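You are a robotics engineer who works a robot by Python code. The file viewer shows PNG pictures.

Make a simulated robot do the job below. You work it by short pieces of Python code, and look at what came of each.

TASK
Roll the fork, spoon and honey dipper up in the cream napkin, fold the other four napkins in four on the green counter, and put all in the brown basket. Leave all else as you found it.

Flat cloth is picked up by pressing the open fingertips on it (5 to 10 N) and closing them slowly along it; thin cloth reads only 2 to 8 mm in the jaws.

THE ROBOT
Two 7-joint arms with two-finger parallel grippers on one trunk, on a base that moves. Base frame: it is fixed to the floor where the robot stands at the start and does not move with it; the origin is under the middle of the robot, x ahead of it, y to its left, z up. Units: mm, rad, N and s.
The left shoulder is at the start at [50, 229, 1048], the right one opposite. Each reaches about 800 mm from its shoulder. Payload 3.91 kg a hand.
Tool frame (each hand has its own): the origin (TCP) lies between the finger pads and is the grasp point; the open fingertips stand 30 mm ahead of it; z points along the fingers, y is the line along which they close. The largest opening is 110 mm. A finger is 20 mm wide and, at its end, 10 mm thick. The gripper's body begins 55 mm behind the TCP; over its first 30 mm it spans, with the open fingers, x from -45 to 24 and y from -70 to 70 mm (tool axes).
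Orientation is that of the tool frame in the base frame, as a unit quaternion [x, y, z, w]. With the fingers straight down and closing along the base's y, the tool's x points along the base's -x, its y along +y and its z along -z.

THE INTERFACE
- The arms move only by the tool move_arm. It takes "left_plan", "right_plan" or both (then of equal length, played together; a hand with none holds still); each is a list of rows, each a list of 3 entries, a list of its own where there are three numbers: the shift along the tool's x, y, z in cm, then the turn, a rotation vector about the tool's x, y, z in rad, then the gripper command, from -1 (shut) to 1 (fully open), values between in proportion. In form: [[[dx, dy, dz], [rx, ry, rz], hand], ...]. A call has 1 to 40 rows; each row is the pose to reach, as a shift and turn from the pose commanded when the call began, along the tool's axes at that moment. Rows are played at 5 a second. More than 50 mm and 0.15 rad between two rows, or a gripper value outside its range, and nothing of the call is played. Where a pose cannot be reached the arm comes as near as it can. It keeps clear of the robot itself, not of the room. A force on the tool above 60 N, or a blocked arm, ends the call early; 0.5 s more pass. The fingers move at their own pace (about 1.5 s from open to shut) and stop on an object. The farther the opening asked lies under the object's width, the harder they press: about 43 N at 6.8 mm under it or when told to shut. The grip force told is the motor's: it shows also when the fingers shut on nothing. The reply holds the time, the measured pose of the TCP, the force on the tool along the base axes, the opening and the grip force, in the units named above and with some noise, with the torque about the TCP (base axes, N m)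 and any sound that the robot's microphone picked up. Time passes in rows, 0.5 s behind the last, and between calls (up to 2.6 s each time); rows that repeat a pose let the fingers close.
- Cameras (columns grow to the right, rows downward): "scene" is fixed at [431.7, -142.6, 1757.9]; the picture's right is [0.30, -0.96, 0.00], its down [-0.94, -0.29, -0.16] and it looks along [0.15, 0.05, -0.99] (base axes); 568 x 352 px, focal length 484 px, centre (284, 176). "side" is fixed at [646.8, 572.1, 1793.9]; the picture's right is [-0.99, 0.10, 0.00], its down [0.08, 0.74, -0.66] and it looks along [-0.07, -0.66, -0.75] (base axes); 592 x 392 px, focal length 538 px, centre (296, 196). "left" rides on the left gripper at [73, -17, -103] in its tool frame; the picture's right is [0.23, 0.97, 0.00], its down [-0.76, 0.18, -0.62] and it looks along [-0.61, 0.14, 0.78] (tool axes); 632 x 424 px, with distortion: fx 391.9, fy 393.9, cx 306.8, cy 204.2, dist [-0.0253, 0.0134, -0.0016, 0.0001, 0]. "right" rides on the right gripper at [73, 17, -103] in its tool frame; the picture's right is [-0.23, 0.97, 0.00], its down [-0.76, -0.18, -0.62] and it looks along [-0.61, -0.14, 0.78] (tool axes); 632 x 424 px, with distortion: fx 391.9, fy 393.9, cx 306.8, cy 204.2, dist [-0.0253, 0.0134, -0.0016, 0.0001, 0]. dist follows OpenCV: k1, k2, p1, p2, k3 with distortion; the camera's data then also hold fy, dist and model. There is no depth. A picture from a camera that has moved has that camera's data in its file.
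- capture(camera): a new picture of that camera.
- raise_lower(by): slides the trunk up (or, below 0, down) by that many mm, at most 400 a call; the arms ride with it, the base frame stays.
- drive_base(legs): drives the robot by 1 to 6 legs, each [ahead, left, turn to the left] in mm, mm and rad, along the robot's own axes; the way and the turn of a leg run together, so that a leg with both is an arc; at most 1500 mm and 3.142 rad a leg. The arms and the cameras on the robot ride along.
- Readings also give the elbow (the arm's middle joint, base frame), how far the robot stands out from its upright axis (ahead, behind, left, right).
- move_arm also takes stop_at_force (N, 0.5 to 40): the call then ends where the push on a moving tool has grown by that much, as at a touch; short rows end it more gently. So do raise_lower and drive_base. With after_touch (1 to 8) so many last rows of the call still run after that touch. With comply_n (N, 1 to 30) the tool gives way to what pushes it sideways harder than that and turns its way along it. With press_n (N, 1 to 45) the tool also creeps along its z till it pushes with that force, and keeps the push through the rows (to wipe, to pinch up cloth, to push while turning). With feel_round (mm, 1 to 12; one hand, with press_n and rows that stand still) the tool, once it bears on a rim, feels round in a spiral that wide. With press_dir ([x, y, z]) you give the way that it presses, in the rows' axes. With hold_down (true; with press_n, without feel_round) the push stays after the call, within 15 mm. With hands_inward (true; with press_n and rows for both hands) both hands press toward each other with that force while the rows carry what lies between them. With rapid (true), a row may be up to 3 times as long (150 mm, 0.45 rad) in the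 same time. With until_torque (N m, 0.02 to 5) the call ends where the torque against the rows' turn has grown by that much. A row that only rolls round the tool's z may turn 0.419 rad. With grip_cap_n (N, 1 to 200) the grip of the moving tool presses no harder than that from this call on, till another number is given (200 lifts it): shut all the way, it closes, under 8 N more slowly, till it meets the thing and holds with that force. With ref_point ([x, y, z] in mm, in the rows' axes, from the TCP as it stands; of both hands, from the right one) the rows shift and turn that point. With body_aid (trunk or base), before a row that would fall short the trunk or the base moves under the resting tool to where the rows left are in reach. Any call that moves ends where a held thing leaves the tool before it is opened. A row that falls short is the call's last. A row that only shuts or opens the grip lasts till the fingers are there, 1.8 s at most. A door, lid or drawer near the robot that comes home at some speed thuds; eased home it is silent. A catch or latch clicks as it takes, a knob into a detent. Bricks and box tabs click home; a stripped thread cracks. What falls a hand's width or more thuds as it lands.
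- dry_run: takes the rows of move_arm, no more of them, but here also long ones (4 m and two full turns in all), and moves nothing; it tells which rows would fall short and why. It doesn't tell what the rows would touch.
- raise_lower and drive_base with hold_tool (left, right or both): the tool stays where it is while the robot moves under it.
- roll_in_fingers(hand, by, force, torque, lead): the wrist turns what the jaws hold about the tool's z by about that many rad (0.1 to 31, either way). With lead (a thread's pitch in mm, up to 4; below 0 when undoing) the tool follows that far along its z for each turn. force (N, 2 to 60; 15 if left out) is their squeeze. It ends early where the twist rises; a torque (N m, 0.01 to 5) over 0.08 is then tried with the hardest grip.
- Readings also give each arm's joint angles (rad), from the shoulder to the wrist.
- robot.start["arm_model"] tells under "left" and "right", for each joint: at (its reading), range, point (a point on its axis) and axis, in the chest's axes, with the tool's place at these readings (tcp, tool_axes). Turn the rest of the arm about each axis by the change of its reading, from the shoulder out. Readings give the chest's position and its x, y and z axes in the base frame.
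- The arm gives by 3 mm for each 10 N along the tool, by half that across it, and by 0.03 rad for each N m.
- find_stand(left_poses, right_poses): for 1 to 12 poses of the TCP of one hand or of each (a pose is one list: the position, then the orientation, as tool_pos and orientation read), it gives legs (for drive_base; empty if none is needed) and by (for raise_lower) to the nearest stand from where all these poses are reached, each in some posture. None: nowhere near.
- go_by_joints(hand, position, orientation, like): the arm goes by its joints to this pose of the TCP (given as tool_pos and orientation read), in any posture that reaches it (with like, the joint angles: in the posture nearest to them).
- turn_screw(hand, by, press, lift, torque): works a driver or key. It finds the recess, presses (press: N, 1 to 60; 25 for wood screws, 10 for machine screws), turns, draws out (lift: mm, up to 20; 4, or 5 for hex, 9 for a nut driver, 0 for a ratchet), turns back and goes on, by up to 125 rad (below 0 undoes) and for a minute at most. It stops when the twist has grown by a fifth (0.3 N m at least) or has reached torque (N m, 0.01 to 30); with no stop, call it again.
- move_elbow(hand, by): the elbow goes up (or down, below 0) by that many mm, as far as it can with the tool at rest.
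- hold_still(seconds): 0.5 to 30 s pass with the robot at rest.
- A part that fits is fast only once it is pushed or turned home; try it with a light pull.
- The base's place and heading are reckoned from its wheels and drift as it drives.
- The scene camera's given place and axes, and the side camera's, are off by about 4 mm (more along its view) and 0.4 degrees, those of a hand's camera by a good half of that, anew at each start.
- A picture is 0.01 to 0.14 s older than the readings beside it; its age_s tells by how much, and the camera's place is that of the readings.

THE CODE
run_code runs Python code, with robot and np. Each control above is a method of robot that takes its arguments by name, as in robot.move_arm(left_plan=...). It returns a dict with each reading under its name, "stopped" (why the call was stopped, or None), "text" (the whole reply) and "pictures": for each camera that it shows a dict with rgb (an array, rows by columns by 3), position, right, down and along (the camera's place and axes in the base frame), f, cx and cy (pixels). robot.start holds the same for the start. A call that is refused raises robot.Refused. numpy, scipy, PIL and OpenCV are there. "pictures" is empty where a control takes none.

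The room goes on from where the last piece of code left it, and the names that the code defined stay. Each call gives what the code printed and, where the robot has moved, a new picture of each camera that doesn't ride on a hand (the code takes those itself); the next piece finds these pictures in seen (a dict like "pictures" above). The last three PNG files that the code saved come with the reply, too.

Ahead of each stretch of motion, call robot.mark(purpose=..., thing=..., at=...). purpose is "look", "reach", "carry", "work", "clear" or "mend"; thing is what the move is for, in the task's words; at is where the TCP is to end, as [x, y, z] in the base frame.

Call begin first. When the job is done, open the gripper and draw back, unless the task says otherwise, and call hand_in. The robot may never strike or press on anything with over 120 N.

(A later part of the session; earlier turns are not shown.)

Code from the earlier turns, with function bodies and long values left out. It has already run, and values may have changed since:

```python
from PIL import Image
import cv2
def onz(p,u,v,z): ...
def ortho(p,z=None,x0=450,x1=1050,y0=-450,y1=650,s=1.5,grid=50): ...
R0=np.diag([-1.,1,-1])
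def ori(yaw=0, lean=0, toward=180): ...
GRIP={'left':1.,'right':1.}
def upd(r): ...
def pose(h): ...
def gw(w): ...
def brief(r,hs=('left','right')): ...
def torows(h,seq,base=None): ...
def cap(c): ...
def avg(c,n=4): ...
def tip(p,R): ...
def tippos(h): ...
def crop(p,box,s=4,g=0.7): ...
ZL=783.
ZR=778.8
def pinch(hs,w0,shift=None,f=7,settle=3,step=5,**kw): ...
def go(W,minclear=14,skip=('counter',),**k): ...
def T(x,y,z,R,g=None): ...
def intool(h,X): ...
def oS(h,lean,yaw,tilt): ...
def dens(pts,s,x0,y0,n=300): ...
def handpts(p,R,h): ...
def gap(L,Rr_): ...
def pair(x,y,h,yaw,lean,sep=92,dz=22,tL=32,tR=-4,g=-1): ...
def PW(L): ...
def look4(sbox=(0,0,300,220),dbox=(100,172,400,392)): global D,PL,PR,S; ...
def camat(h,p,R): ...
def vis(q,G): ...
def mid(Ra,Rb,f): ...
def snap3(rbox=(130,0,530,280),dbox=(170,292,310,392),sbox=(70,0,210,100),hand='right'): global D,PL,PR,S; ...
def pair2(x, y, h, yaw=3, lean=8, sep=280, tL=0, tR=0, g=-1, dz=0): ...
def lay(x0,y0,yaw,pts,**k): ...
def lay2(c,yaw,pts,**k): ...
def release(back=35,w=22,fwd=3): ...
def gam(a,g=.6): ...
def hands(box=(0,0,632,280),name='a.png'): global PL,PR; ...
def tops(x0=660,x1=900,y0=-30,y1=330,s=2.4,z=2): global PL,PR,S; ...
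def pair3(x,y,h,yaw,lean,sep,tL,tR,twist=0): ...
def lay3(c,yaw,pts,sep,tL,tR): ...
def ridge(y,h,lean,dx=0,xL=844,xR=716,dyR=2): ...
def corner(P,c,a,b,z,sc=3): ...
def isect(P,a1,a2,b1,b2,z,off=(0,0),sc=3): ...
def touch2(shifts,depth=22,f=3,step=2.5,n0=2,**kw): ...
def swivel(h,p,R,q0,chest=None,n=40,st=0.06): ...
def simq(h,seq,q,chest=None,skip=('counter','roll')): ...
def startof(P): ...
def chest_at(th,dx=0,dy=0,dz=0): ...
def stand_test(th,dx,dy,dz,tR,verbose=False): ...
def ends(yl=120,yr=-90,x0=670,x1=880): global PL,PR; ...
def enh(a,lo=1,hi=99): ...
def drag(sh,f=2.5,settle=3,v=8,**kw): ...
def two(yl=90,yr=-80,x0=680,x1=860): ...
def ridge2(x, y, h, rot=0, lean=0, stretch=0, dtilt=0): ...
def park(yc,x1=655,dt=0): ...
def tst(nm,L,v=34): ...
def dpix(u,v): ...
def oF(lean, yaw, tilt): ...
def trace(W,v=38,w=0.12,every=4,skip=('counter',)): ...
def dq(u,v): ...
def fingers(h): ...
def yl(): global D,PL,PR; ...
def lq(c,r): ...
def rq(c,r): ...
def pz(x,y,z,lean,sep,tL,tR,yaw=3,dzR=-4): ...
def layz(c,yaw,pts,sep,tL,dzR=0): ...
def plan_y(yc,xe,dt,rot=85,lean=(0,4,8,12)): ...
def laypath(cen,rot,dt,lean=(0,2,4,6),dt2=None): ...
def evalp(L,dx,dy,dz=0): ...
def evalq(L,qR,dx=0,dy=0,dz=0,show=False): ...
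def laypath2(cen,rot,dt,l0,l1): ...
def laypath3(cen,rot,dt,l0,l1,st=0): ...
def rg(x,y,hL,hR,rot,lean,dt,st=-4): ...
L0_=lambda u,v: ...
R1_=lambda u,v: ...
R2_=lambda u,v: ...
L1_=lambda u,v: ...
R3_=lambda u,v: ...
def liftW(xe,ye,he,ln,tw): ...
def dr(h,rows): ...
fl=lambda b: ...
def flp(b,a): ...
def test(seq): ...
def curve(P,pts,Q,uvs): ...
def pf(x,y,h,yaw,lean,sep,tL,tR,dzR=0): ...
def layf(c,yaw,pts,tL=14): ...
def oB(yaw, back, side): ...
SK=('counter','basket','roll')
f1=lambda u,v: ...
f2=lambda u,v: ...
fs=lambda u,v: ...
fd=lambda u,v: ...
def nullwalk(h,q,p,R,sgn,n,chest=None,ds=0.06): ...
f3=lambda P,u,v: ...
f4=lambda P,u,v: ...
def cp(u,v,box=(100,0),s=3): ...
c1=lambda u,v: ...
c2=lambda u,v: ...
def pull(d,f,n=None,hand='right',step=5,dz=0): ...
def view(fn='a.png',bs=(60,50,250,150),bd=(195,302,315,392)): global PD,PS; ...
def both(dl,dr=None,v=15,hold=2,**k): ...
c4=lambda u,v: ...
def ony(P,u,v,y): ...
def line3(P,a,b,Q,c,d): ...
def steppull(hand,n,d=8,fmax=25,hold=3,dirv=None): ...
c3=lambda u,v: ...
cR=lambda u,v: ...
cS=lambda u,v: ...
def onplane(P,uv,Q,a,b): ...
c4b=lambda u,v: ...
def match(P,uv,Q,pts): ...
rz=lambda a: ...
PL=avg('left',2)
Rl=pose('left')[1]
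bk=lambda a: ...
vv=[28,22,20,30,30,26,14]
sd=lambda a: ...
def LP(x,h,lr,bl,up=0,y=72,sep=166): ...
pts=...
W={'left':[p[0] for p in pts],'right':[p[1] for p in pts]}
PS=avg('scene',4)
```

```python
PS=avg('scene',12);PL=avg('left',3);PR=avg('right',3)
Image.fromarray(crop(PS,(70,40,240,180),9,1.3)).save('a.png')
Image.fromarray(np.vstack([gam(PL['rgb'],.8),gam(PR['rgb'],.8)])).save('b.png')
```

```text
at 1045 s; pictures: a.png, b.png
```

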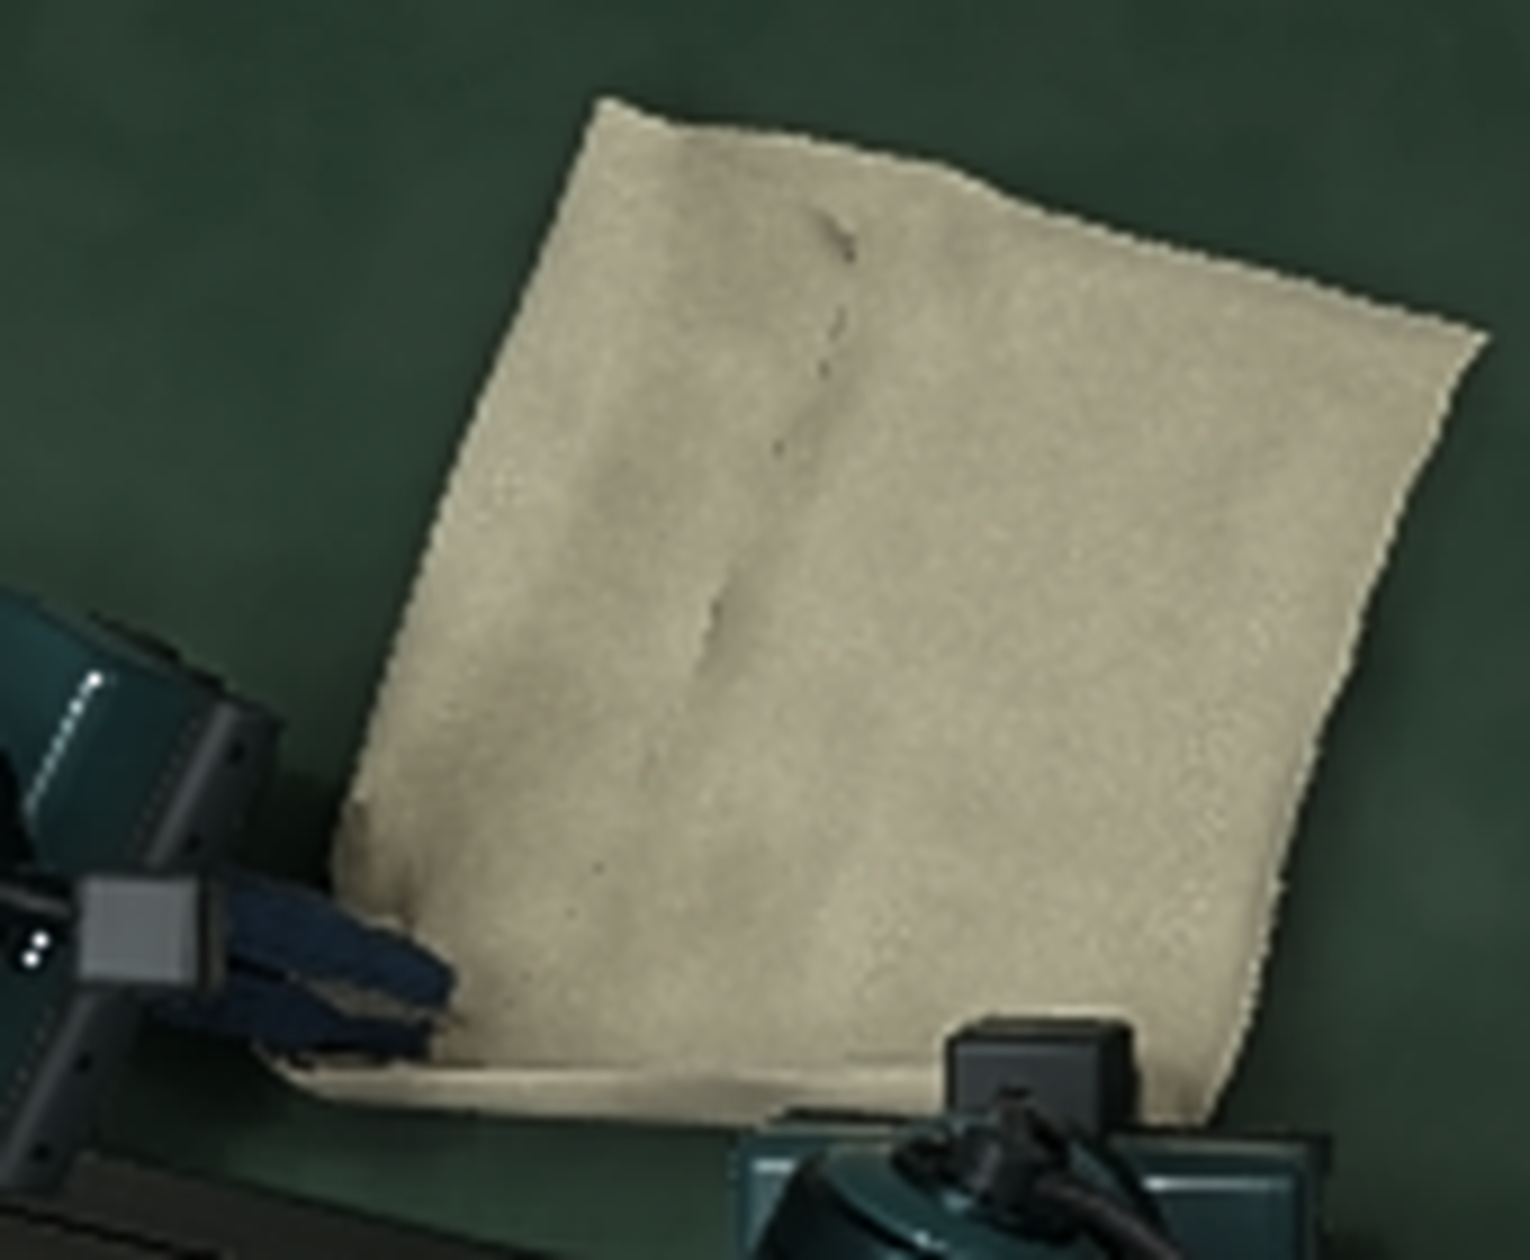

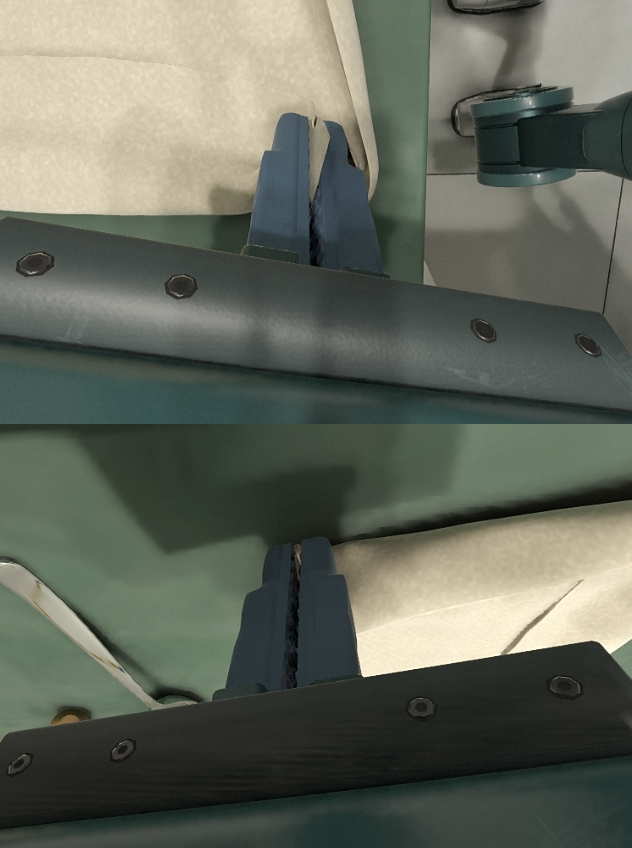

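```python
robot.mark(purpose='clear',thing='cream napkin',at=[560,255,ZL+100])
pl,Rl=pose('left');pr,Rr_=pose('right')
W={'left':[(pl+[-2,2,-3],Rl,gw(20)),(pl-50*Rl[:,2]+[0,0,5],Rl,gw(26))],
   'right':[(pr+[-4,-4,-3],Rr_,gw(20)),(pr-45*Rr_[:,2]+[0,-12,10],Rr_,gw(30))]}
r=go(W,v=[10,16],skip=SK,quiet=True)
Rf=ori(5,10,185)
W={'left':[T(560,255,ZL+85,ori(60,14,120),gw(34)),T(625,235,ZL+65,Rf,gw(36))],
   'right':[T(545,10,ZR+80,ori(14,14,194),gw(34)),T(585,-38,ZR+60,ori(15,8,195),gw(36))]}
trace(W,v=30,skip=SK)
robot.mark(purpose='mend',thing='cream napkin',at=W['left'][-1][0].tolist())
r=go(W,v=30,skip=SK)
PS=avg('scene',6);PL=avg('left',3)
Image.fromarray(gam(ortho(PS,785,460,830,-80,400,s=2.3),.9)).save('b.png')
Image.fromarray(crop(PL,(0,0,632,300),2,1.2)).save('a.png')
```

```text
left 3 0 [ 1.64  0.71 -2.07  2.13  1.29 -0.94  2.37] [ 450.  558. 1205.] (153, 'white', 'hand')
    left 7 0 [ 1.69  0.53 -2.09  1.98  1.36 -0.99  1.93] [ 484.  516. 1218.] (177, 'white', 'hand')
    left 11 0 [ 1.69  0.4  -2.14  1.87  1.33 -1.01  1.56] [ 506.  479. 1221.] (189, 'white', 'hand')
    left 12 0 [ 1.69  0.38 -2.15  1.86  1.32 -1.01  1.53] [ 507.  476. 1220.] (191, 'white', 'hand')
  worst (110, 'white', 'hand', 0)
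    right 3 0 [ 0.47  0.7  -0.95  2.37  0.62 -1.82  1.08] [ 431. -284.  980.] (34, 'frame', 'upper')
    right 7 0 [ 0.47  0.79 -0.87  2.31  0.74 -1.76  0.98] [ 428. -308.  998.] (19, 'frame', 'upper')
    right 11 0 [ 0.48  0.81 -0.85  2.22  0.8  -1.71  0.9 ] [ 428. -313. 1003.] (16, 'frame', 'upper')
    right 12 0 [ 0.48  0.81 -0.85  2.21  0.8  -1.71  0.9 ] [ 428. -313. 1003.] (16, 'frame', 'upper')
  worst (16, 'frame', 'upper', 9)
every row is in reach
gap 99.6
t 1049.8 stopped None
  left [619.9 234.1 878.4] z [ 0.18  0.01 -0.98] F [-0.3, 0.2, 0.7] open 35.0 gf 0.0 el [ 507.  475. 1224.] q [ 1.71  0.38 -2.17  1.87  1.33 -1.    1.54] (116, 'roll', 'hand')
  right [580.4 -38.6 868.9] z [ 0.14  0.04 -0.99] F [0.4, 0.7, 0.7] open 36.3 gf 0.1 el [ 427. -312.  999.] q [ 0.47  0.81 -0.84  2.22  0.79 -1.71  0.9 ] (17, 'frame', 'upper')
  * left joints allow a turn about the tool's z of [4.538, -1.571]
  * right joints allow a turn about the tool's z of [2.443, -4.189]
  * stops so far 1
at 1050 s; pictures: scene, side, b.png, a.png
```

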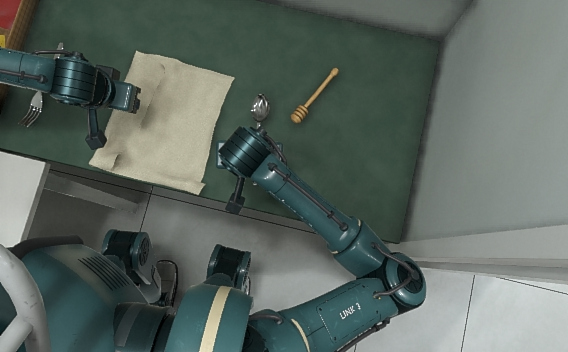

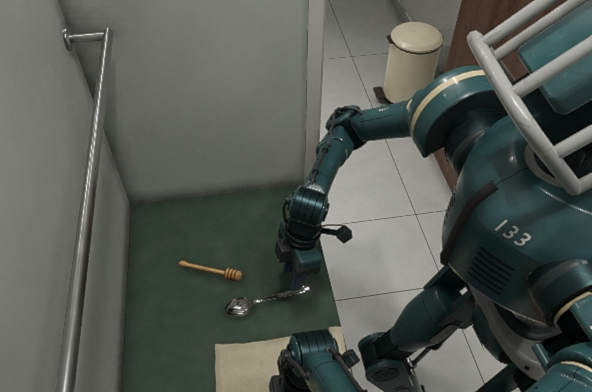

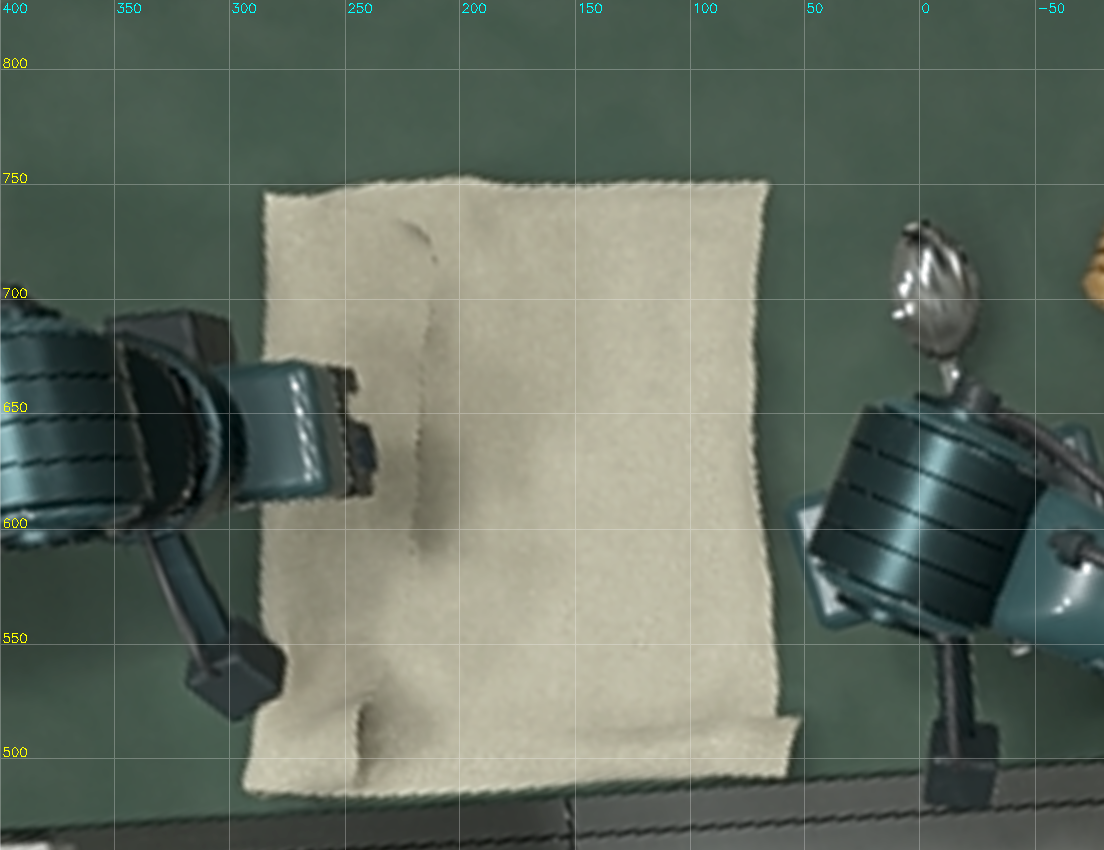

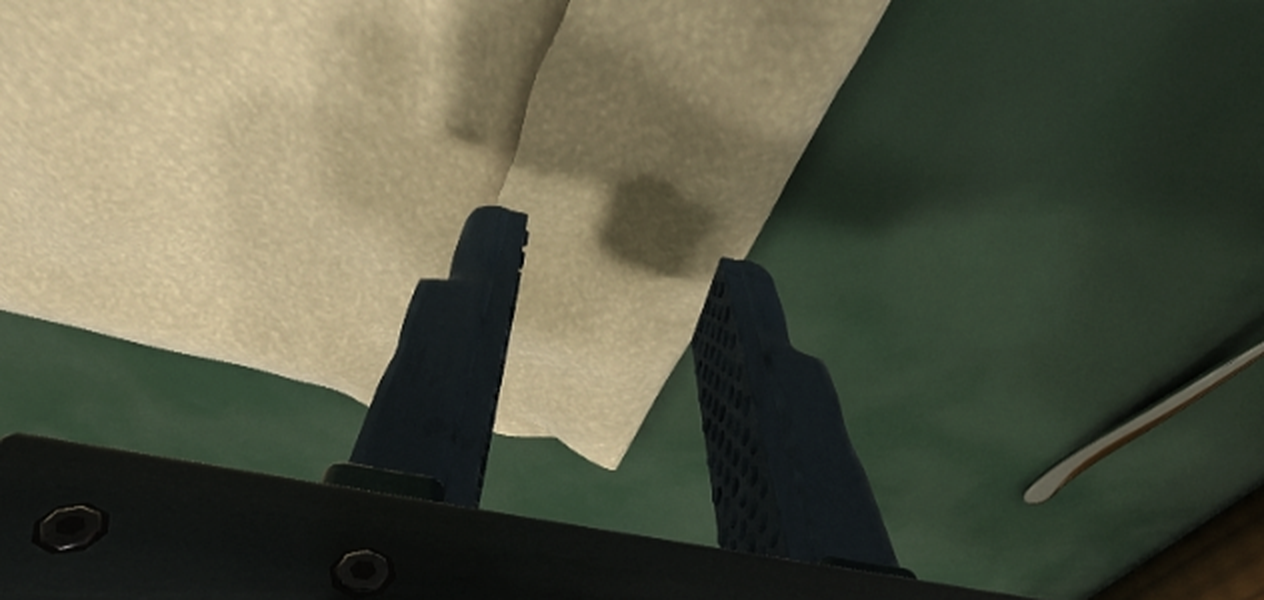

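```python
Rf=ori(8,6,188);Rg=ori(8,6,188)
W={'left':[T(665,228,ZL+55,Rf,gw(44)),T(700,224,ZL+30,Rf,gw(46))],
   'right':[T(660,40,ZR+60,Rg,gw(40)),T(722,78,ZR+30,Rg,gw(44))]}
trace(W,v=30,skip=SK)
```

```text
left 3 0 [ 1.66  0.31 -2.13  1.64  1.5  -1.01  1.37] [ 517.  456. 1209.] (210, 'back', 'hand')
    left 7 0 [ 1.57  0.23 -2.11  1.41  1.55 -1.    1.22] [ 525.  432. 1182.] (170, 'back', 'hand')
  worst (170, 'back', 'hand', 7)
    right 3 0 [ 0.67  0.49 -0.9   1.86  0.76 -1.81  0.94] [ 487. -223.  982.] (79, 'frame', 'upper')
    right 7 0 [ 0.79  0.3  -0.94  1.45  0.71 -1.67  0.81] [ 517. -162.  991.] (138, 'frame', 'upper')
  worst (20, 'frame', 'upper', 0)
every row is in reach
gap 8.8
at 1050 s; pictures: scene, side
```

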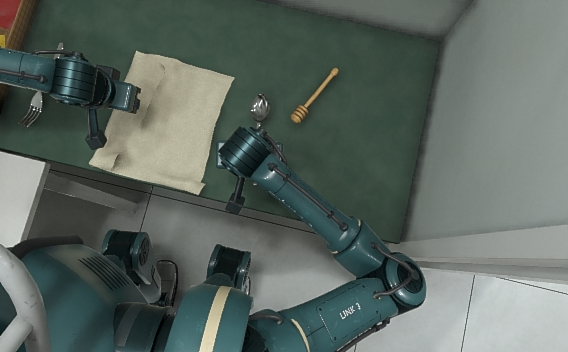

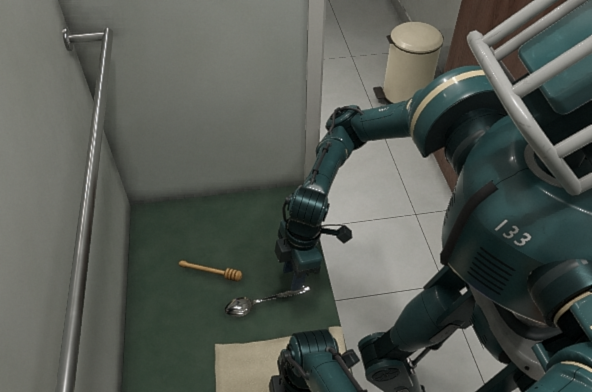

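```python
W={'left':[T(665,228,ZL+55,Rf,gw(44)),T(706,224,ZL+22,Rf,gw(46))],
   'right':[T(640,10,ZR+62,Rg,gw(40)),T(700,40,ZR+55,Rg,gw(44))]}
robot.mark(purpose='mend',thing='cream napkin',at=W['left'][-1][0].tolist())
r=go(W,v=26,skip=SK)
PL=avg('left',4);Image.fromarray(crop(PL,(150,0,480,280),4,1.2)).save('a.png')
Image.fromarray(ortho(PL,ZL+3,640,770,170,310,s=7,grid=10)).save('b.png')
```

```text
t 1051.7 stopped None
  left [702.5 222.9 834. ] z [ 0.1   0.01 -0.99] F [-0.1, -0.1, 0.7] open 46.2 gf 0.1 el [ 526.  428. 1175.] q [ 1.53  0.22 -2.1   1.36  1.55 -0.99  1.19] (74, 'roll', 'hand')
  right [697.   39.6 862.5] z [ 0.09  0.01 -1.  ] F [0.4, 0.6, 0.8] open 44.0 gf 0.0 el [ 507. -202.  995.] q [ 0.76  0.43 -0.91  1.64  0.77 -1.75  0.84] (99, 'frame', 'upper')
  * left joints allow a turn about the tool's z of [4.189, -1.745]
  * right joints allow a turn about the tool's z of [2.793, -4.014]
  * stops so far 1
at 1052 s; pictures: scene, side, a.png, b.png
```

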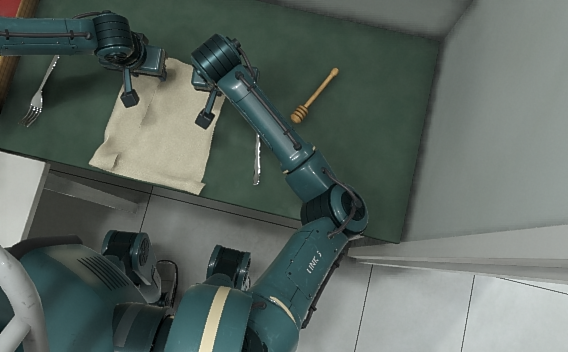

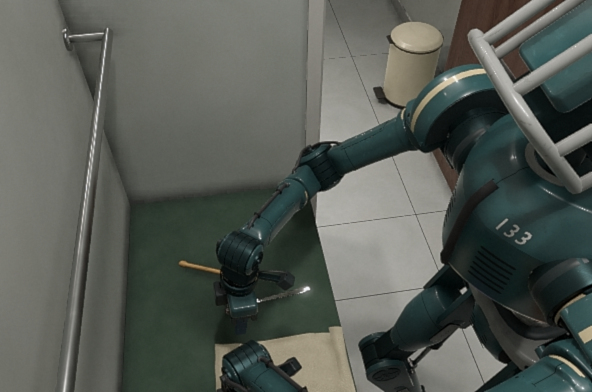

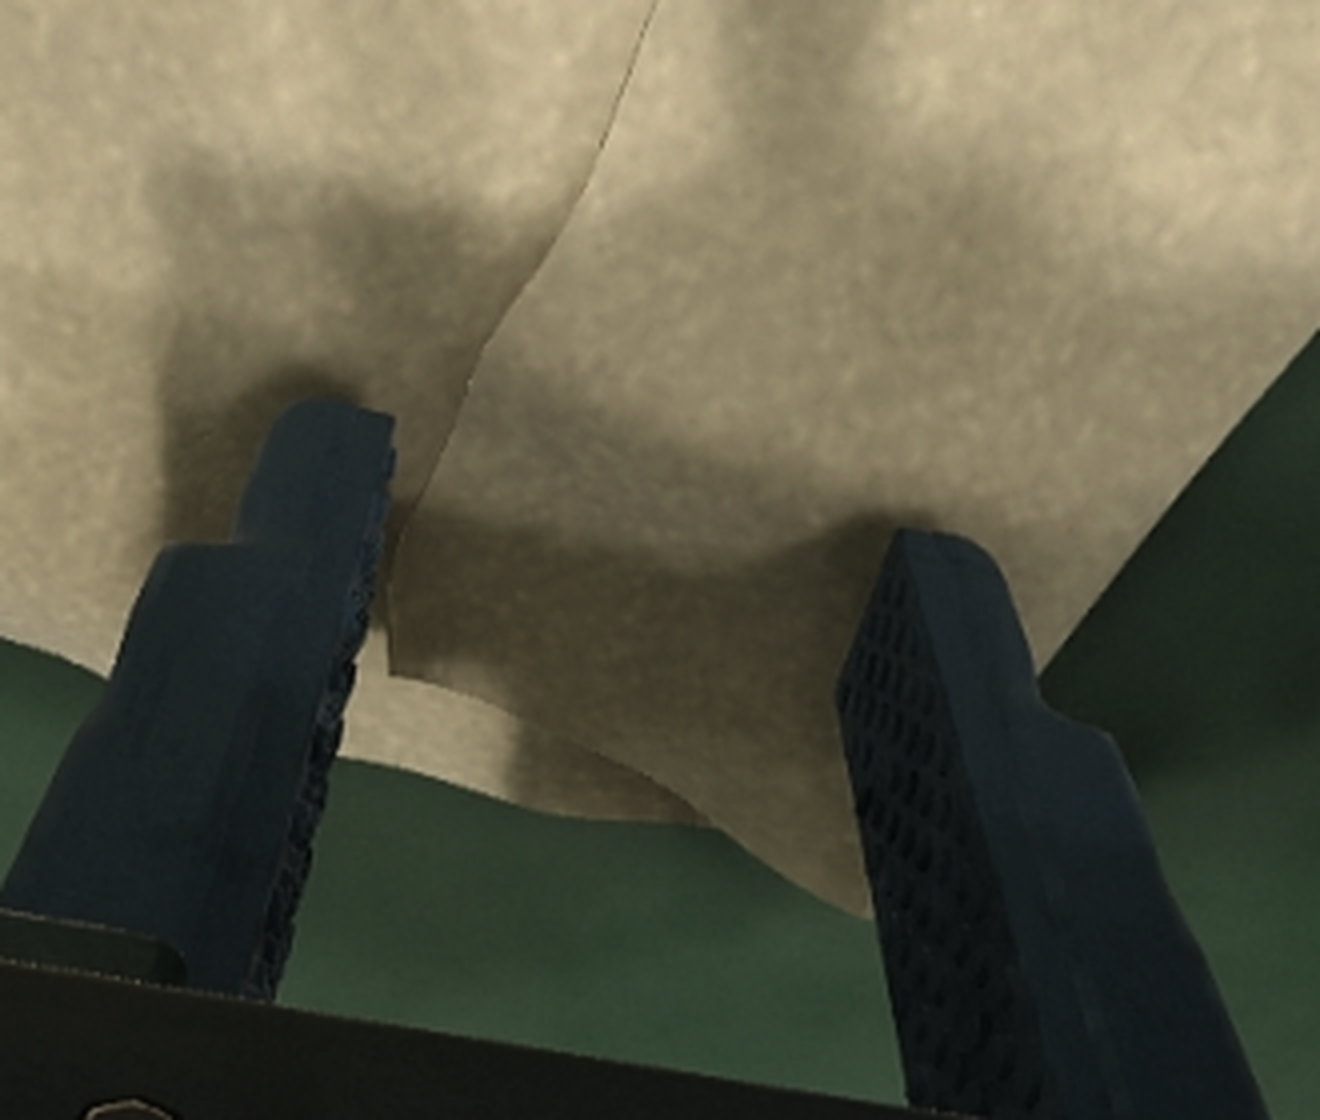

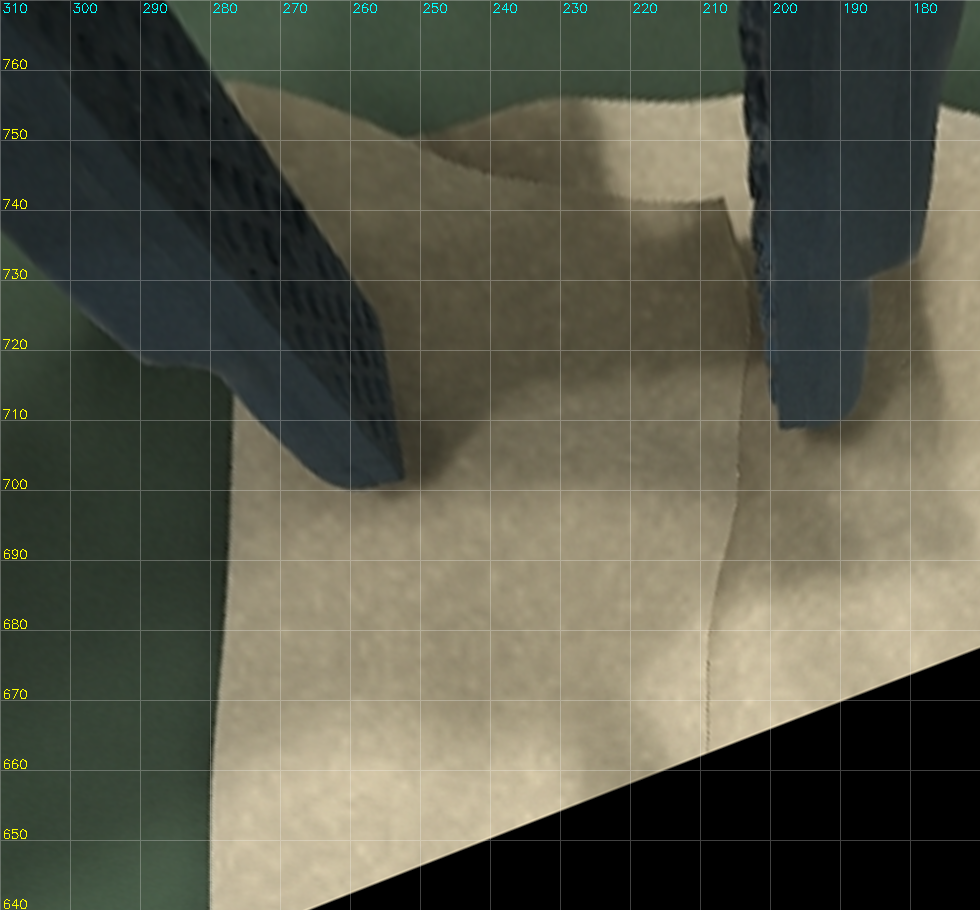

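```python
Rf=ori(4,0,184)
r=go({'left':[T(724,218,ZL+9,Rf,gw(44))]},v=14,skip=SK,quiet=True)
r=touch2({'left':[0,0]},depth=12,f=2,step=1.5)
P1=cap('left')
p,R=pose('left');seq=[]
for w in (38,32,26,20,14):seq.append((p+R[:,1]*(44-w)/2,R,gw(w)))
seq+=[(p+R[:,1]*20,R,-1)]*3
r=upd(robot.move_arm(left_plan=torows('left',seq)));GRIP['left']=-1;brief(r,['left'])
P2=cap('left')
Image.fromarray(np.hstack([crop(P1,(150,0,480,280),3,1),crop(P2,(150,0,480,280),3,1)])).save('a.png')
```

```text
t 1054.7 stopped stopped in row 7 (left hand): the force on the tool changed by as much as was asked; the commanded pose now lies on the row's line, as far along as the tool got
  left [724.7 218.5 815. ] z [-0.  0. -1.] F [-0.2, 0.2, 1.6] open 43.1 gf 0.4 el [ 530.  399. 1144.] q [ 1.43  0.13 -2.04  1.07  1.68 -1.08  0.9 ] (59, 'roll', 'hand')
  * left joints allow a turn about the tool's z of [3.84, -2.094]
  * stops so far 1
  * stopped in row 7 (left hand) the force on the tool changed by as much as was asked; the commanded pose now lies on the row's line, as far along as the tool got
  tips [array([724.6, 218.6, 785. ])]
t 1056.3 stopped None
  left [722.8 237.7 815.1] z [-0.  0. -1.] F [0.2, -1.0, 2.8] open 1.9 gf 42.9 el [ 526.  416. 1146.] q [ 1.44  0.18 -2.04  1.11  1.67 -1.08  0.89] (59, 'roll', 'hand')
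  * left_mean force [0.15, -0.96, 2.79]
  * right_mean force [0.42, 0.67, 0.8]
  * left joints allow a turn about the tool's z of [3.84, -2.094]
  * stops so far 1
at 1056 s; pictures: scene, side, a.png
```

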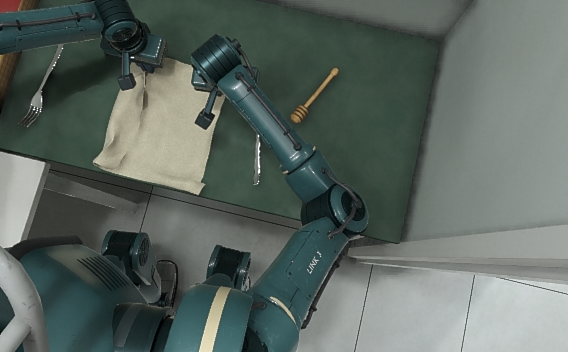

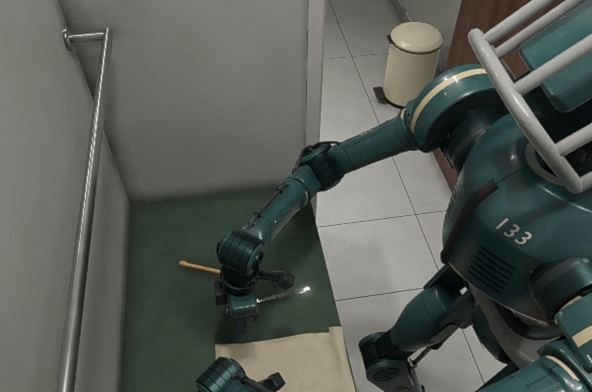

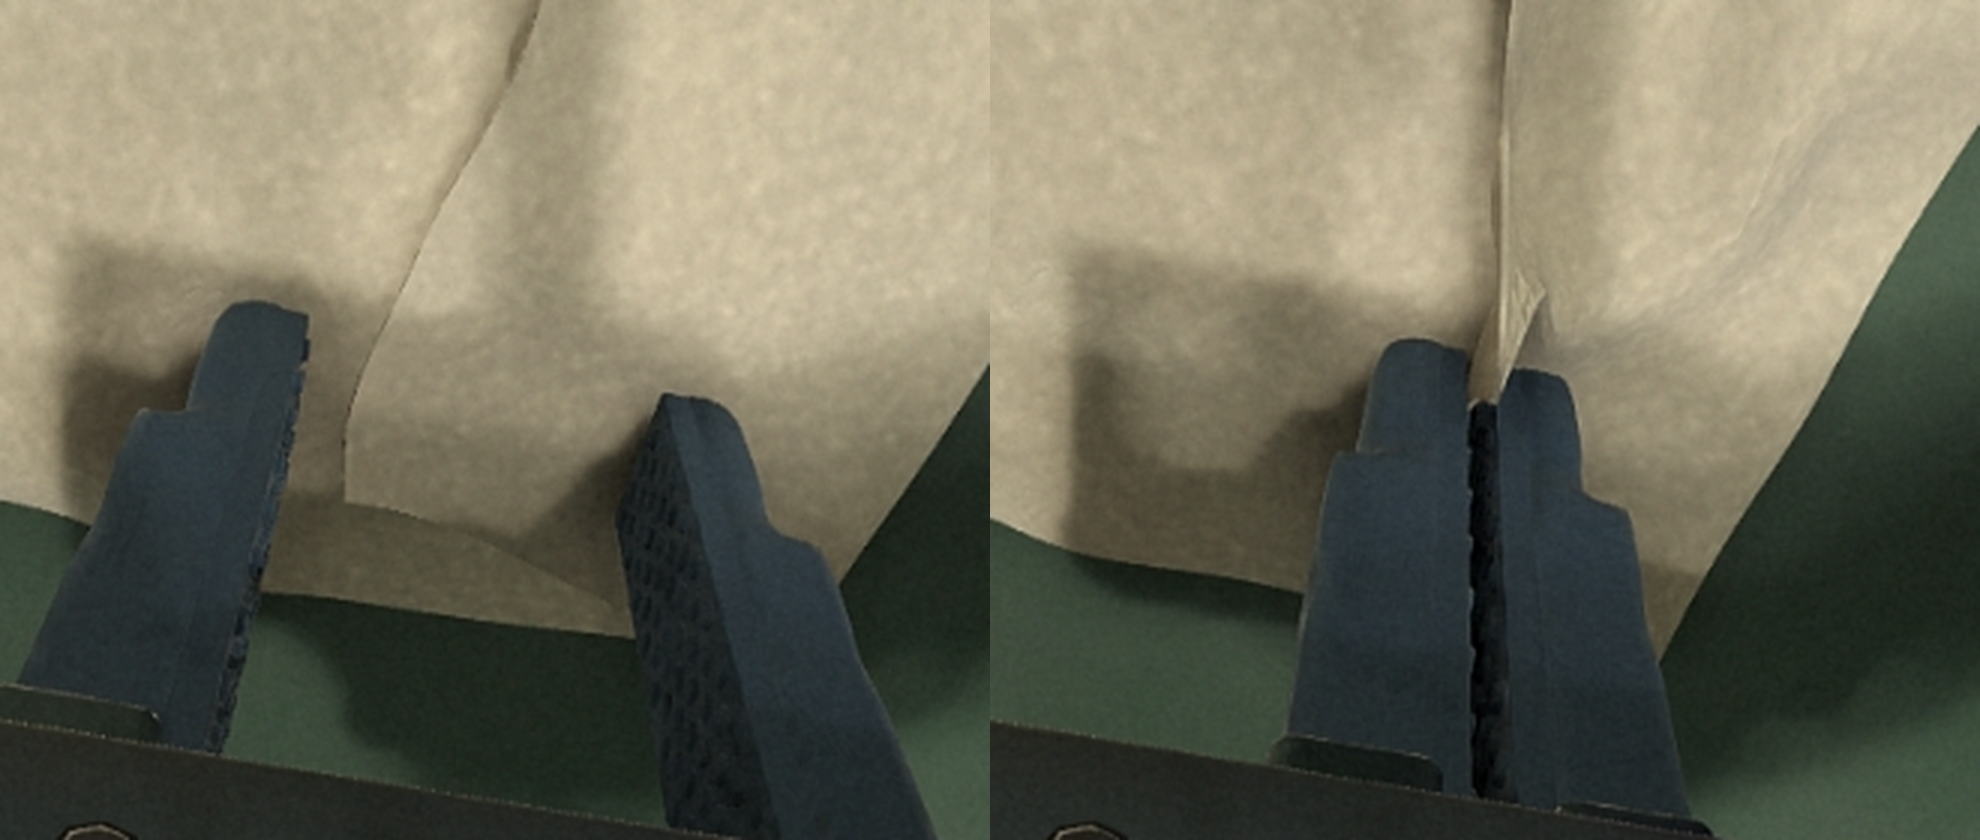

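```python
Rg=ori(4,0,184)
W={'left':[T(724,252,ZL+32,Rf,-1),T(726,298,ZL+45,Rf,-1),T(730,322,ZL+28,Rf,-1)],
   'right':[T(715,55,ZR+45,Rg,gw(42)),T(733,85,ZR+28,Rg,gw(42)),T(736,90,ZR+12,Rg,gw(42))]}
robot.mark(purpose='mend',thing='cream napkin',at=W['left'][-1][0].tolist())
r=go(W,v=14,skip=SK)
PR=cap('right');PS=avg('scene',4)
Image.fromarray(ortho(PR,ZR+2,660,790,20,160,s=5,grid=10)).save('a.png')
Image.fromarray(gam(ortho(PS,785,460,830,-80,400,s=2),.9)).save('b.png')
```

```text
t 1058.8 stopped None
  left [730.1 322.8 840.1] z [-0. -0. -1.] F [0.0, -0.2, 0.7] open 1.9 gf 43.3 el [ 508.  473. 1164.] q [ 1.49  0.38 -2.02  1.18  1.7  -1.1   0.73] (100, 'roll', 'hand')
  right [736.1  90.5 820.4] z [-0.  0. -1.] F [0.3, 0.4, 0.8] open 40.9 gf 0.0 el [ 529. -128. 1002.] q [ 0.85  0.19 -0.94  1.19  0.75 -1.65  0.78] (65, 'roll', 'hand')
  * left joints allow a turn about the tool's z of [3.665, -2.269]
  * right joints allow a turn about the tool's z of [2.793, -4.014]
  * stops so far 1
at 1059 s; pictures: scene, side, a.png, b.png
```

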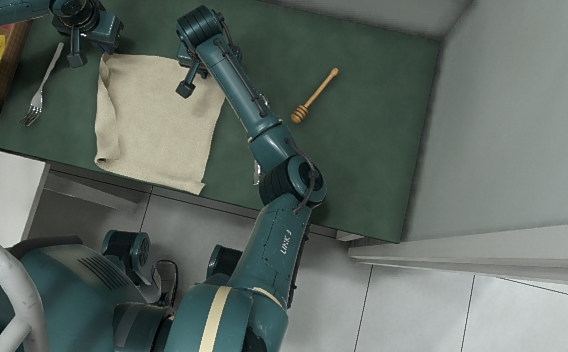

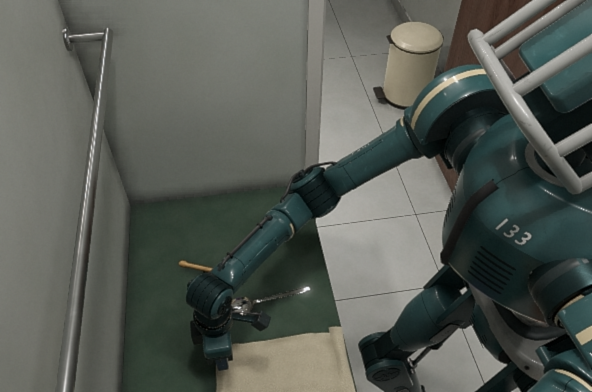

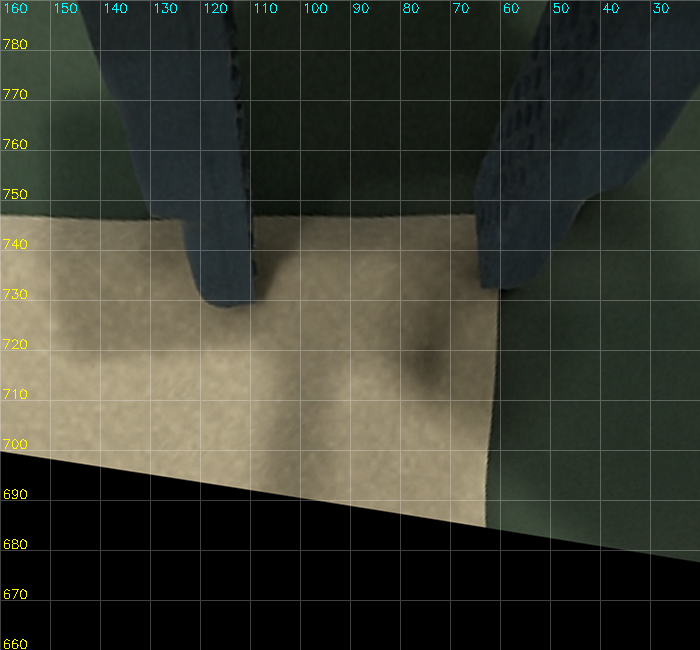

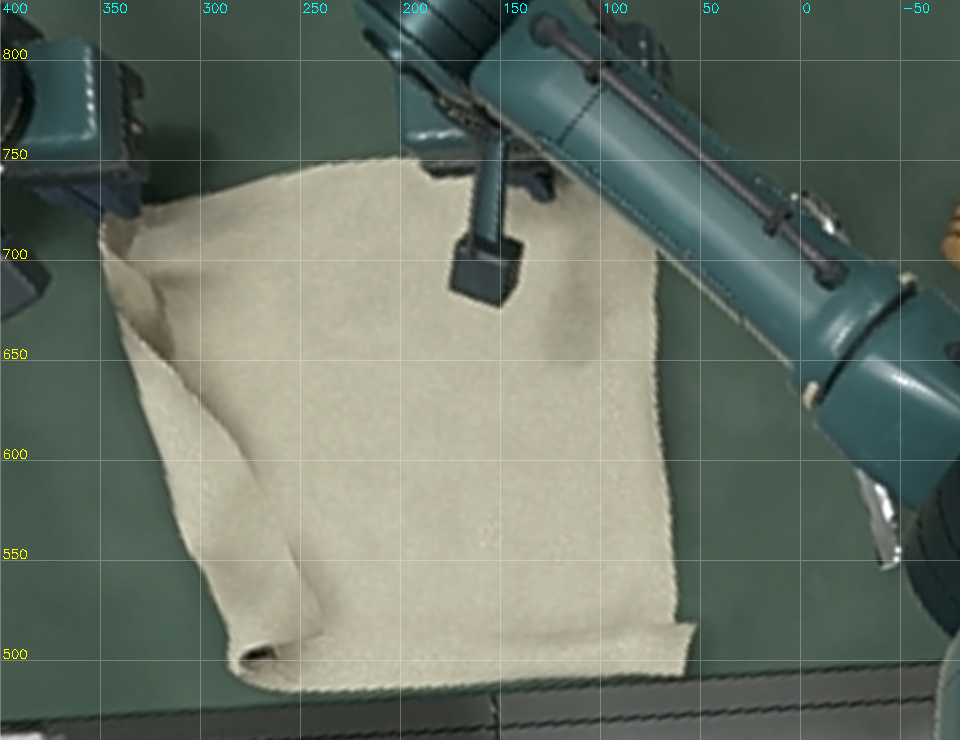

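```python
robot.mark(purpose='mend',thing='cream napkin',at=tip([731,90,ZR],Rg).tolist())
r=go({'left':[T(730,306,ZL+26,Rf,-1)],'right':[T(731,90,ZR+6,Rg,gw(42))]},v=12,skip=SK,quiet=True)
r=touch2({'right':[0,0]},depth=12,f=3,step=2)
r=pinch(['right'],42,f=7,settle=3,step=5)
P2=cap('right');Image.fromarray(crop(P2,(150,0,480,280),2,1)).save('a.png')
```

```text
t 1061.3 stopped stopped in row 6 (right hand): the force on the tool changed by as much as was asked; the commanded pose now lies on the row's line, as far along as the tool got
  right [731.1  89.7 808.3] z [ 0. -0. -1.] F [0.5, 0.3, 1.2] open 40.9 gf 0.1 el [ 525. -128.  996.] q [ 0.83  0.19 -0.95  1.19  0.74 -1.63  0.79] (52, 'roll', 'hand')
  * right joints allow a turn about the tool's z of [2.793, -4.014]
  * stops so far 1
  * stopped in row 6 (right hand) the force on the tool changed by as much as was asked; the commanded pose now lies on the row's line, as far along as the tool got
  tips [array([731.2,  89.6, 778.3])]
t 1069.9 stopped None
  right [731.4  90.2 808. ] z [ 0.   -0.01 -1.  ] F [-0.8, -0.7, 6.7] open 2.2 gf 8.8 el [ 525. -127.  996.] q [ 0.83  0.19 -0.95  1.18  0.74 -1.63  0.79] (51, 'roll', 'hand')
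  * left_mean force [0.17, 0.01, 0.6]
  * right_mean force [-0.43, -0.4, 6.75]
  * right joints allow a turn about the tool's z of [2.793, -4.014]
  * stops so far 1
  tips [array([731.4,  90. , 778. ])]
at 1070 s; pictures: scene, side, a.png
```

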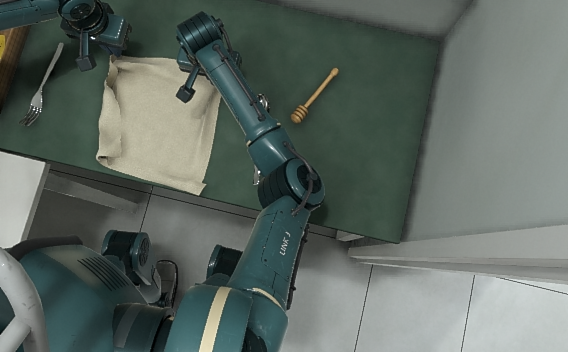

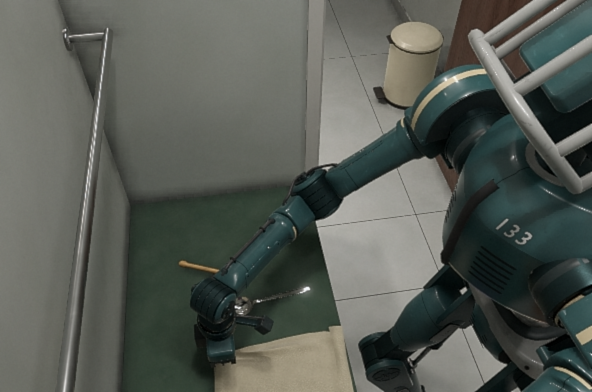

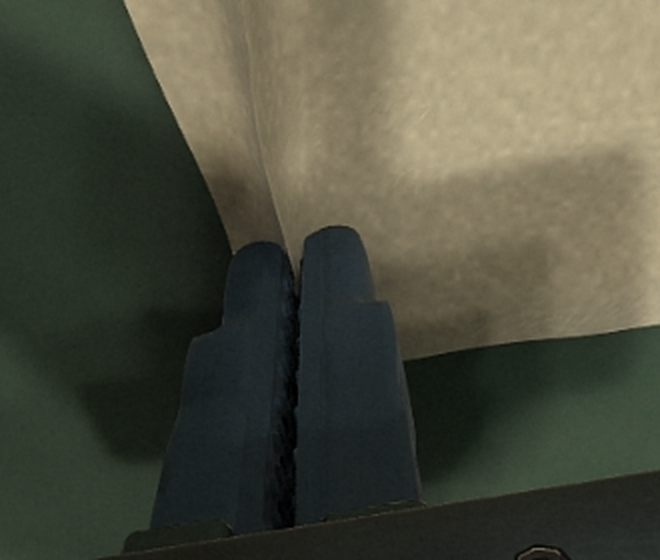

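```python
def LP(x,h,l,y=82,sep=218): return T(x,y+sep,ZL+h,ori(2,l,182),-1),T(x,y,ZR+h,ori(4,l,184),-1)
pts=[LP(731,35,0,y=89,sep=217),LP(745,160,20),LP(785,290,45),LP(812,340,52,y=78)]
W={'left':[p[0] for p in pts],'right':[p[1] for p in pts]}
trace(W,v=[20,34,34,24],skip=SK,every=6)
robot.mark(purpose='mend',thing='cream napkin',at=W['right'][-1][0].tolist())
r=go(W,v=[20,34,34,24],skip=SK,hold=3)
PL=cap('left');PR=cap('right')
Image.fromarray(np.hstack([gam(PL['rgb'],.8),gam(PR['rgb'],.8)])).save('a.png')
```

```text
left 5 0 [ 1.8   0.51 -2.04  1.64  1.43 -1.03  1.1 ] [ 483.  510. 1250.] (159, 'back', 'hand')
    left 11 0 [ 2.04  0.57 -1.98  1.78  1.04 -1.    1.36] [ 453.  522. 1310.] (95, 'rail', 'hand')
    left 12 0 [ 2.04  0.57 -1.98  1.77  1.03 -0.99  1.36] [ 453.  521. 1311.] (89, 'rail', 'hand')
  worst (89, 'rail', 'hand', 12)
    right 5 0 [ 0.93  0.33 -0.89  1.7   0.65 -1.83  0.97] [ 542. -169. 1028.] (129, 'part', 'upper')
    right 11 0 [ 1.16  0.37 -0.89  1.85  0.43 -1.76  0.96] [ 572. -178. 1090.] (108, 'rail', 'hand')
    right 12 0 [ 1.17  0.38 -0.88  1.84  0.42 -1.74  0.96] [ 573. -179. 1093.] (102, 'rail', 'hand')
  worst (102, 'rail', 'hand', 12)
every row is in reach
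gap 75.2
t 1073.2 stopped None
  left [ 789.1  295.6 1141.6] z [ 0.79  0.03 -0.62] F [-2.5, 1.0, 0.7] open 1.9 gf 42.8 el [ 455.  521. 1308.] q [ 2.03  0.57 -1.96  1.77  1.02 -1.01  1.36] (89, 'rail', 'hand')
  right [ 788.3   74.5 1133.9] z [ 0.79  0.06 -0.62] F [0.8, 2.3, -0.3] open 2.2 gf 8.4 el [ 571. -180. 1088.] q [ 1.15  0.38 -0.87  1.85  0.4  -1.74  0.95] (104, 'rail', 'hand')
  * left_mean force [-2.47, 1.0, 0.78]
  * right_mean force [0.78, 2.29, -0.22]
  * left joints allow a turn about the tool's z of [4.712, -2.967]
  * right joints allow a turn about the tool's z of [2.793, -4.887]
  * stops so far 1
at 1074 s; pictures: scene, side, a.png
```

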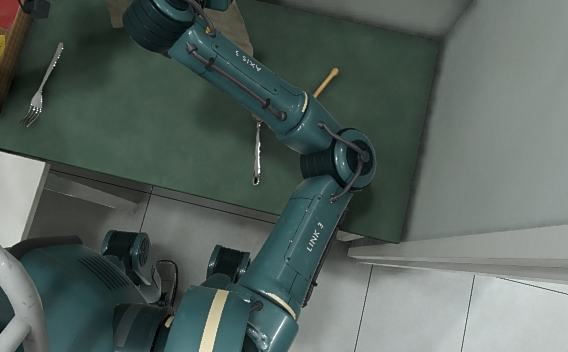

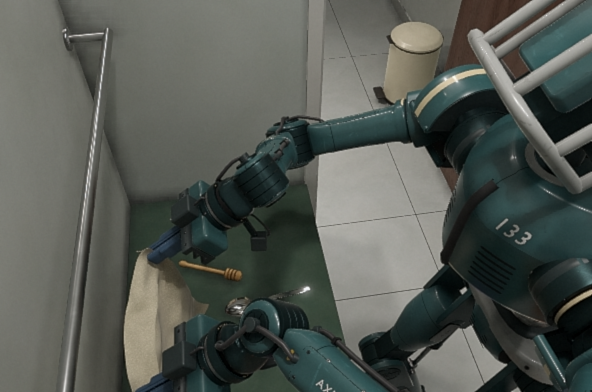

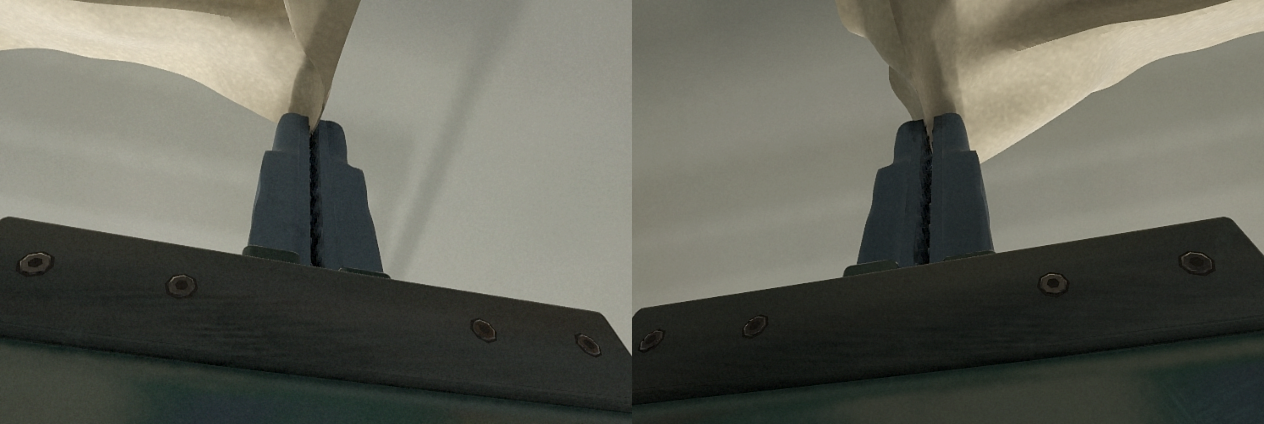

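```python
pts=[LP(852,338,52,y=72,sep=232),LP(836,288,48,y=72,sep=234),LP(785,232,40,y=72,sep=234),LP(695,148,28,y=72,sep=234),LP(600,62,16,y=72,sep=234),LP(552,24,10,y=72,sep=236),LP(534,7,6,y=72,sep=238)]
W={'left':[p[0] for p in pts],'right':[p[1] for p in pts]}
vv=[20,18,26,30,30,22,12]
trace(W,v=vv,skip=SK,every=8)
robot.mark(purpose='mend',thing='cream napkin',at=W['right'][-1][0].tolist())
r=go(W,v=vv,skip=SK,hold=1)
PS=avg('scene',4)
Image.fromarray(gam(ortho(PS,785,470,900,-80,420,s=2),.9)).save('b.png')
```

```text
left 7 0 [ 1.9   0.58 -2.02  1.76  1.07 -0.97  1.33] [ 466.  525. 1274.] (131, 'rail', 'hand')
    left 15 0 [ 1.68  0.67 -2.18  2.08  1.02 -1.02  1.52] [ 458.  549. 1213.] (159, 'white', 'hand')
    left 21 0 [ 1.56  0.67 -2.26  2.1   1.04 -0.98  1.53] [ 457.  550. 1180.] (87, 'white', 'hand')
  worst (59, 'rail', 'hand', 2)
    right 7 0 [ 1.    0.4  -0.9   1.84  0.45 -1.72  0.98] [ 550. -189. 1048.] (109, 'part', 'upper')
    right 15 0 [ 0.6   0.44 -1.03  2.08  0.49 -1.84  1.2 ] [ 472. -209.  965.] (93, 'frame', 'upper')
    right 21 0 [ 0.45  0.44 -1.09  2.06  0.52 -1.81  1.25] [ 435. -213.  941.] (96, 'frame', 'upper')
  worst (73, 'rail', 'hand', 2)
every row is in reach
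gap 85.5
t 1080.9 stopped None
  left [530.5 310.6 819.2] z [ 0.1  -0.   -0.99] F [-0.1, 0.0, 0.6] open 1.9 gf 43.5 el [ 449.  557. 1169.] q [ 1.51  0.7  -2.2   2.1   1.03 -1.01  1.49] (84, 'roll', 'hand')
  right [530.9  73.  815.1] z [ 0.1   0.01 -0.99] F [0.4, 0.8, 0.8] open 2.2 gf 9.0 el [ 436. -213.  942.] q [ 0.46  0.44 -1.09  2.06  0.53 -1.8   1.26] (65, 'roll', 'hand')
  * left joints allow a turn about the tool's z of [4.712, -1.745]
  * right joints allow a turn about the tool's z of [2.094, -5.236]
  * stops so far 1
at 1081 s; pictures: scene, side, b.png
```

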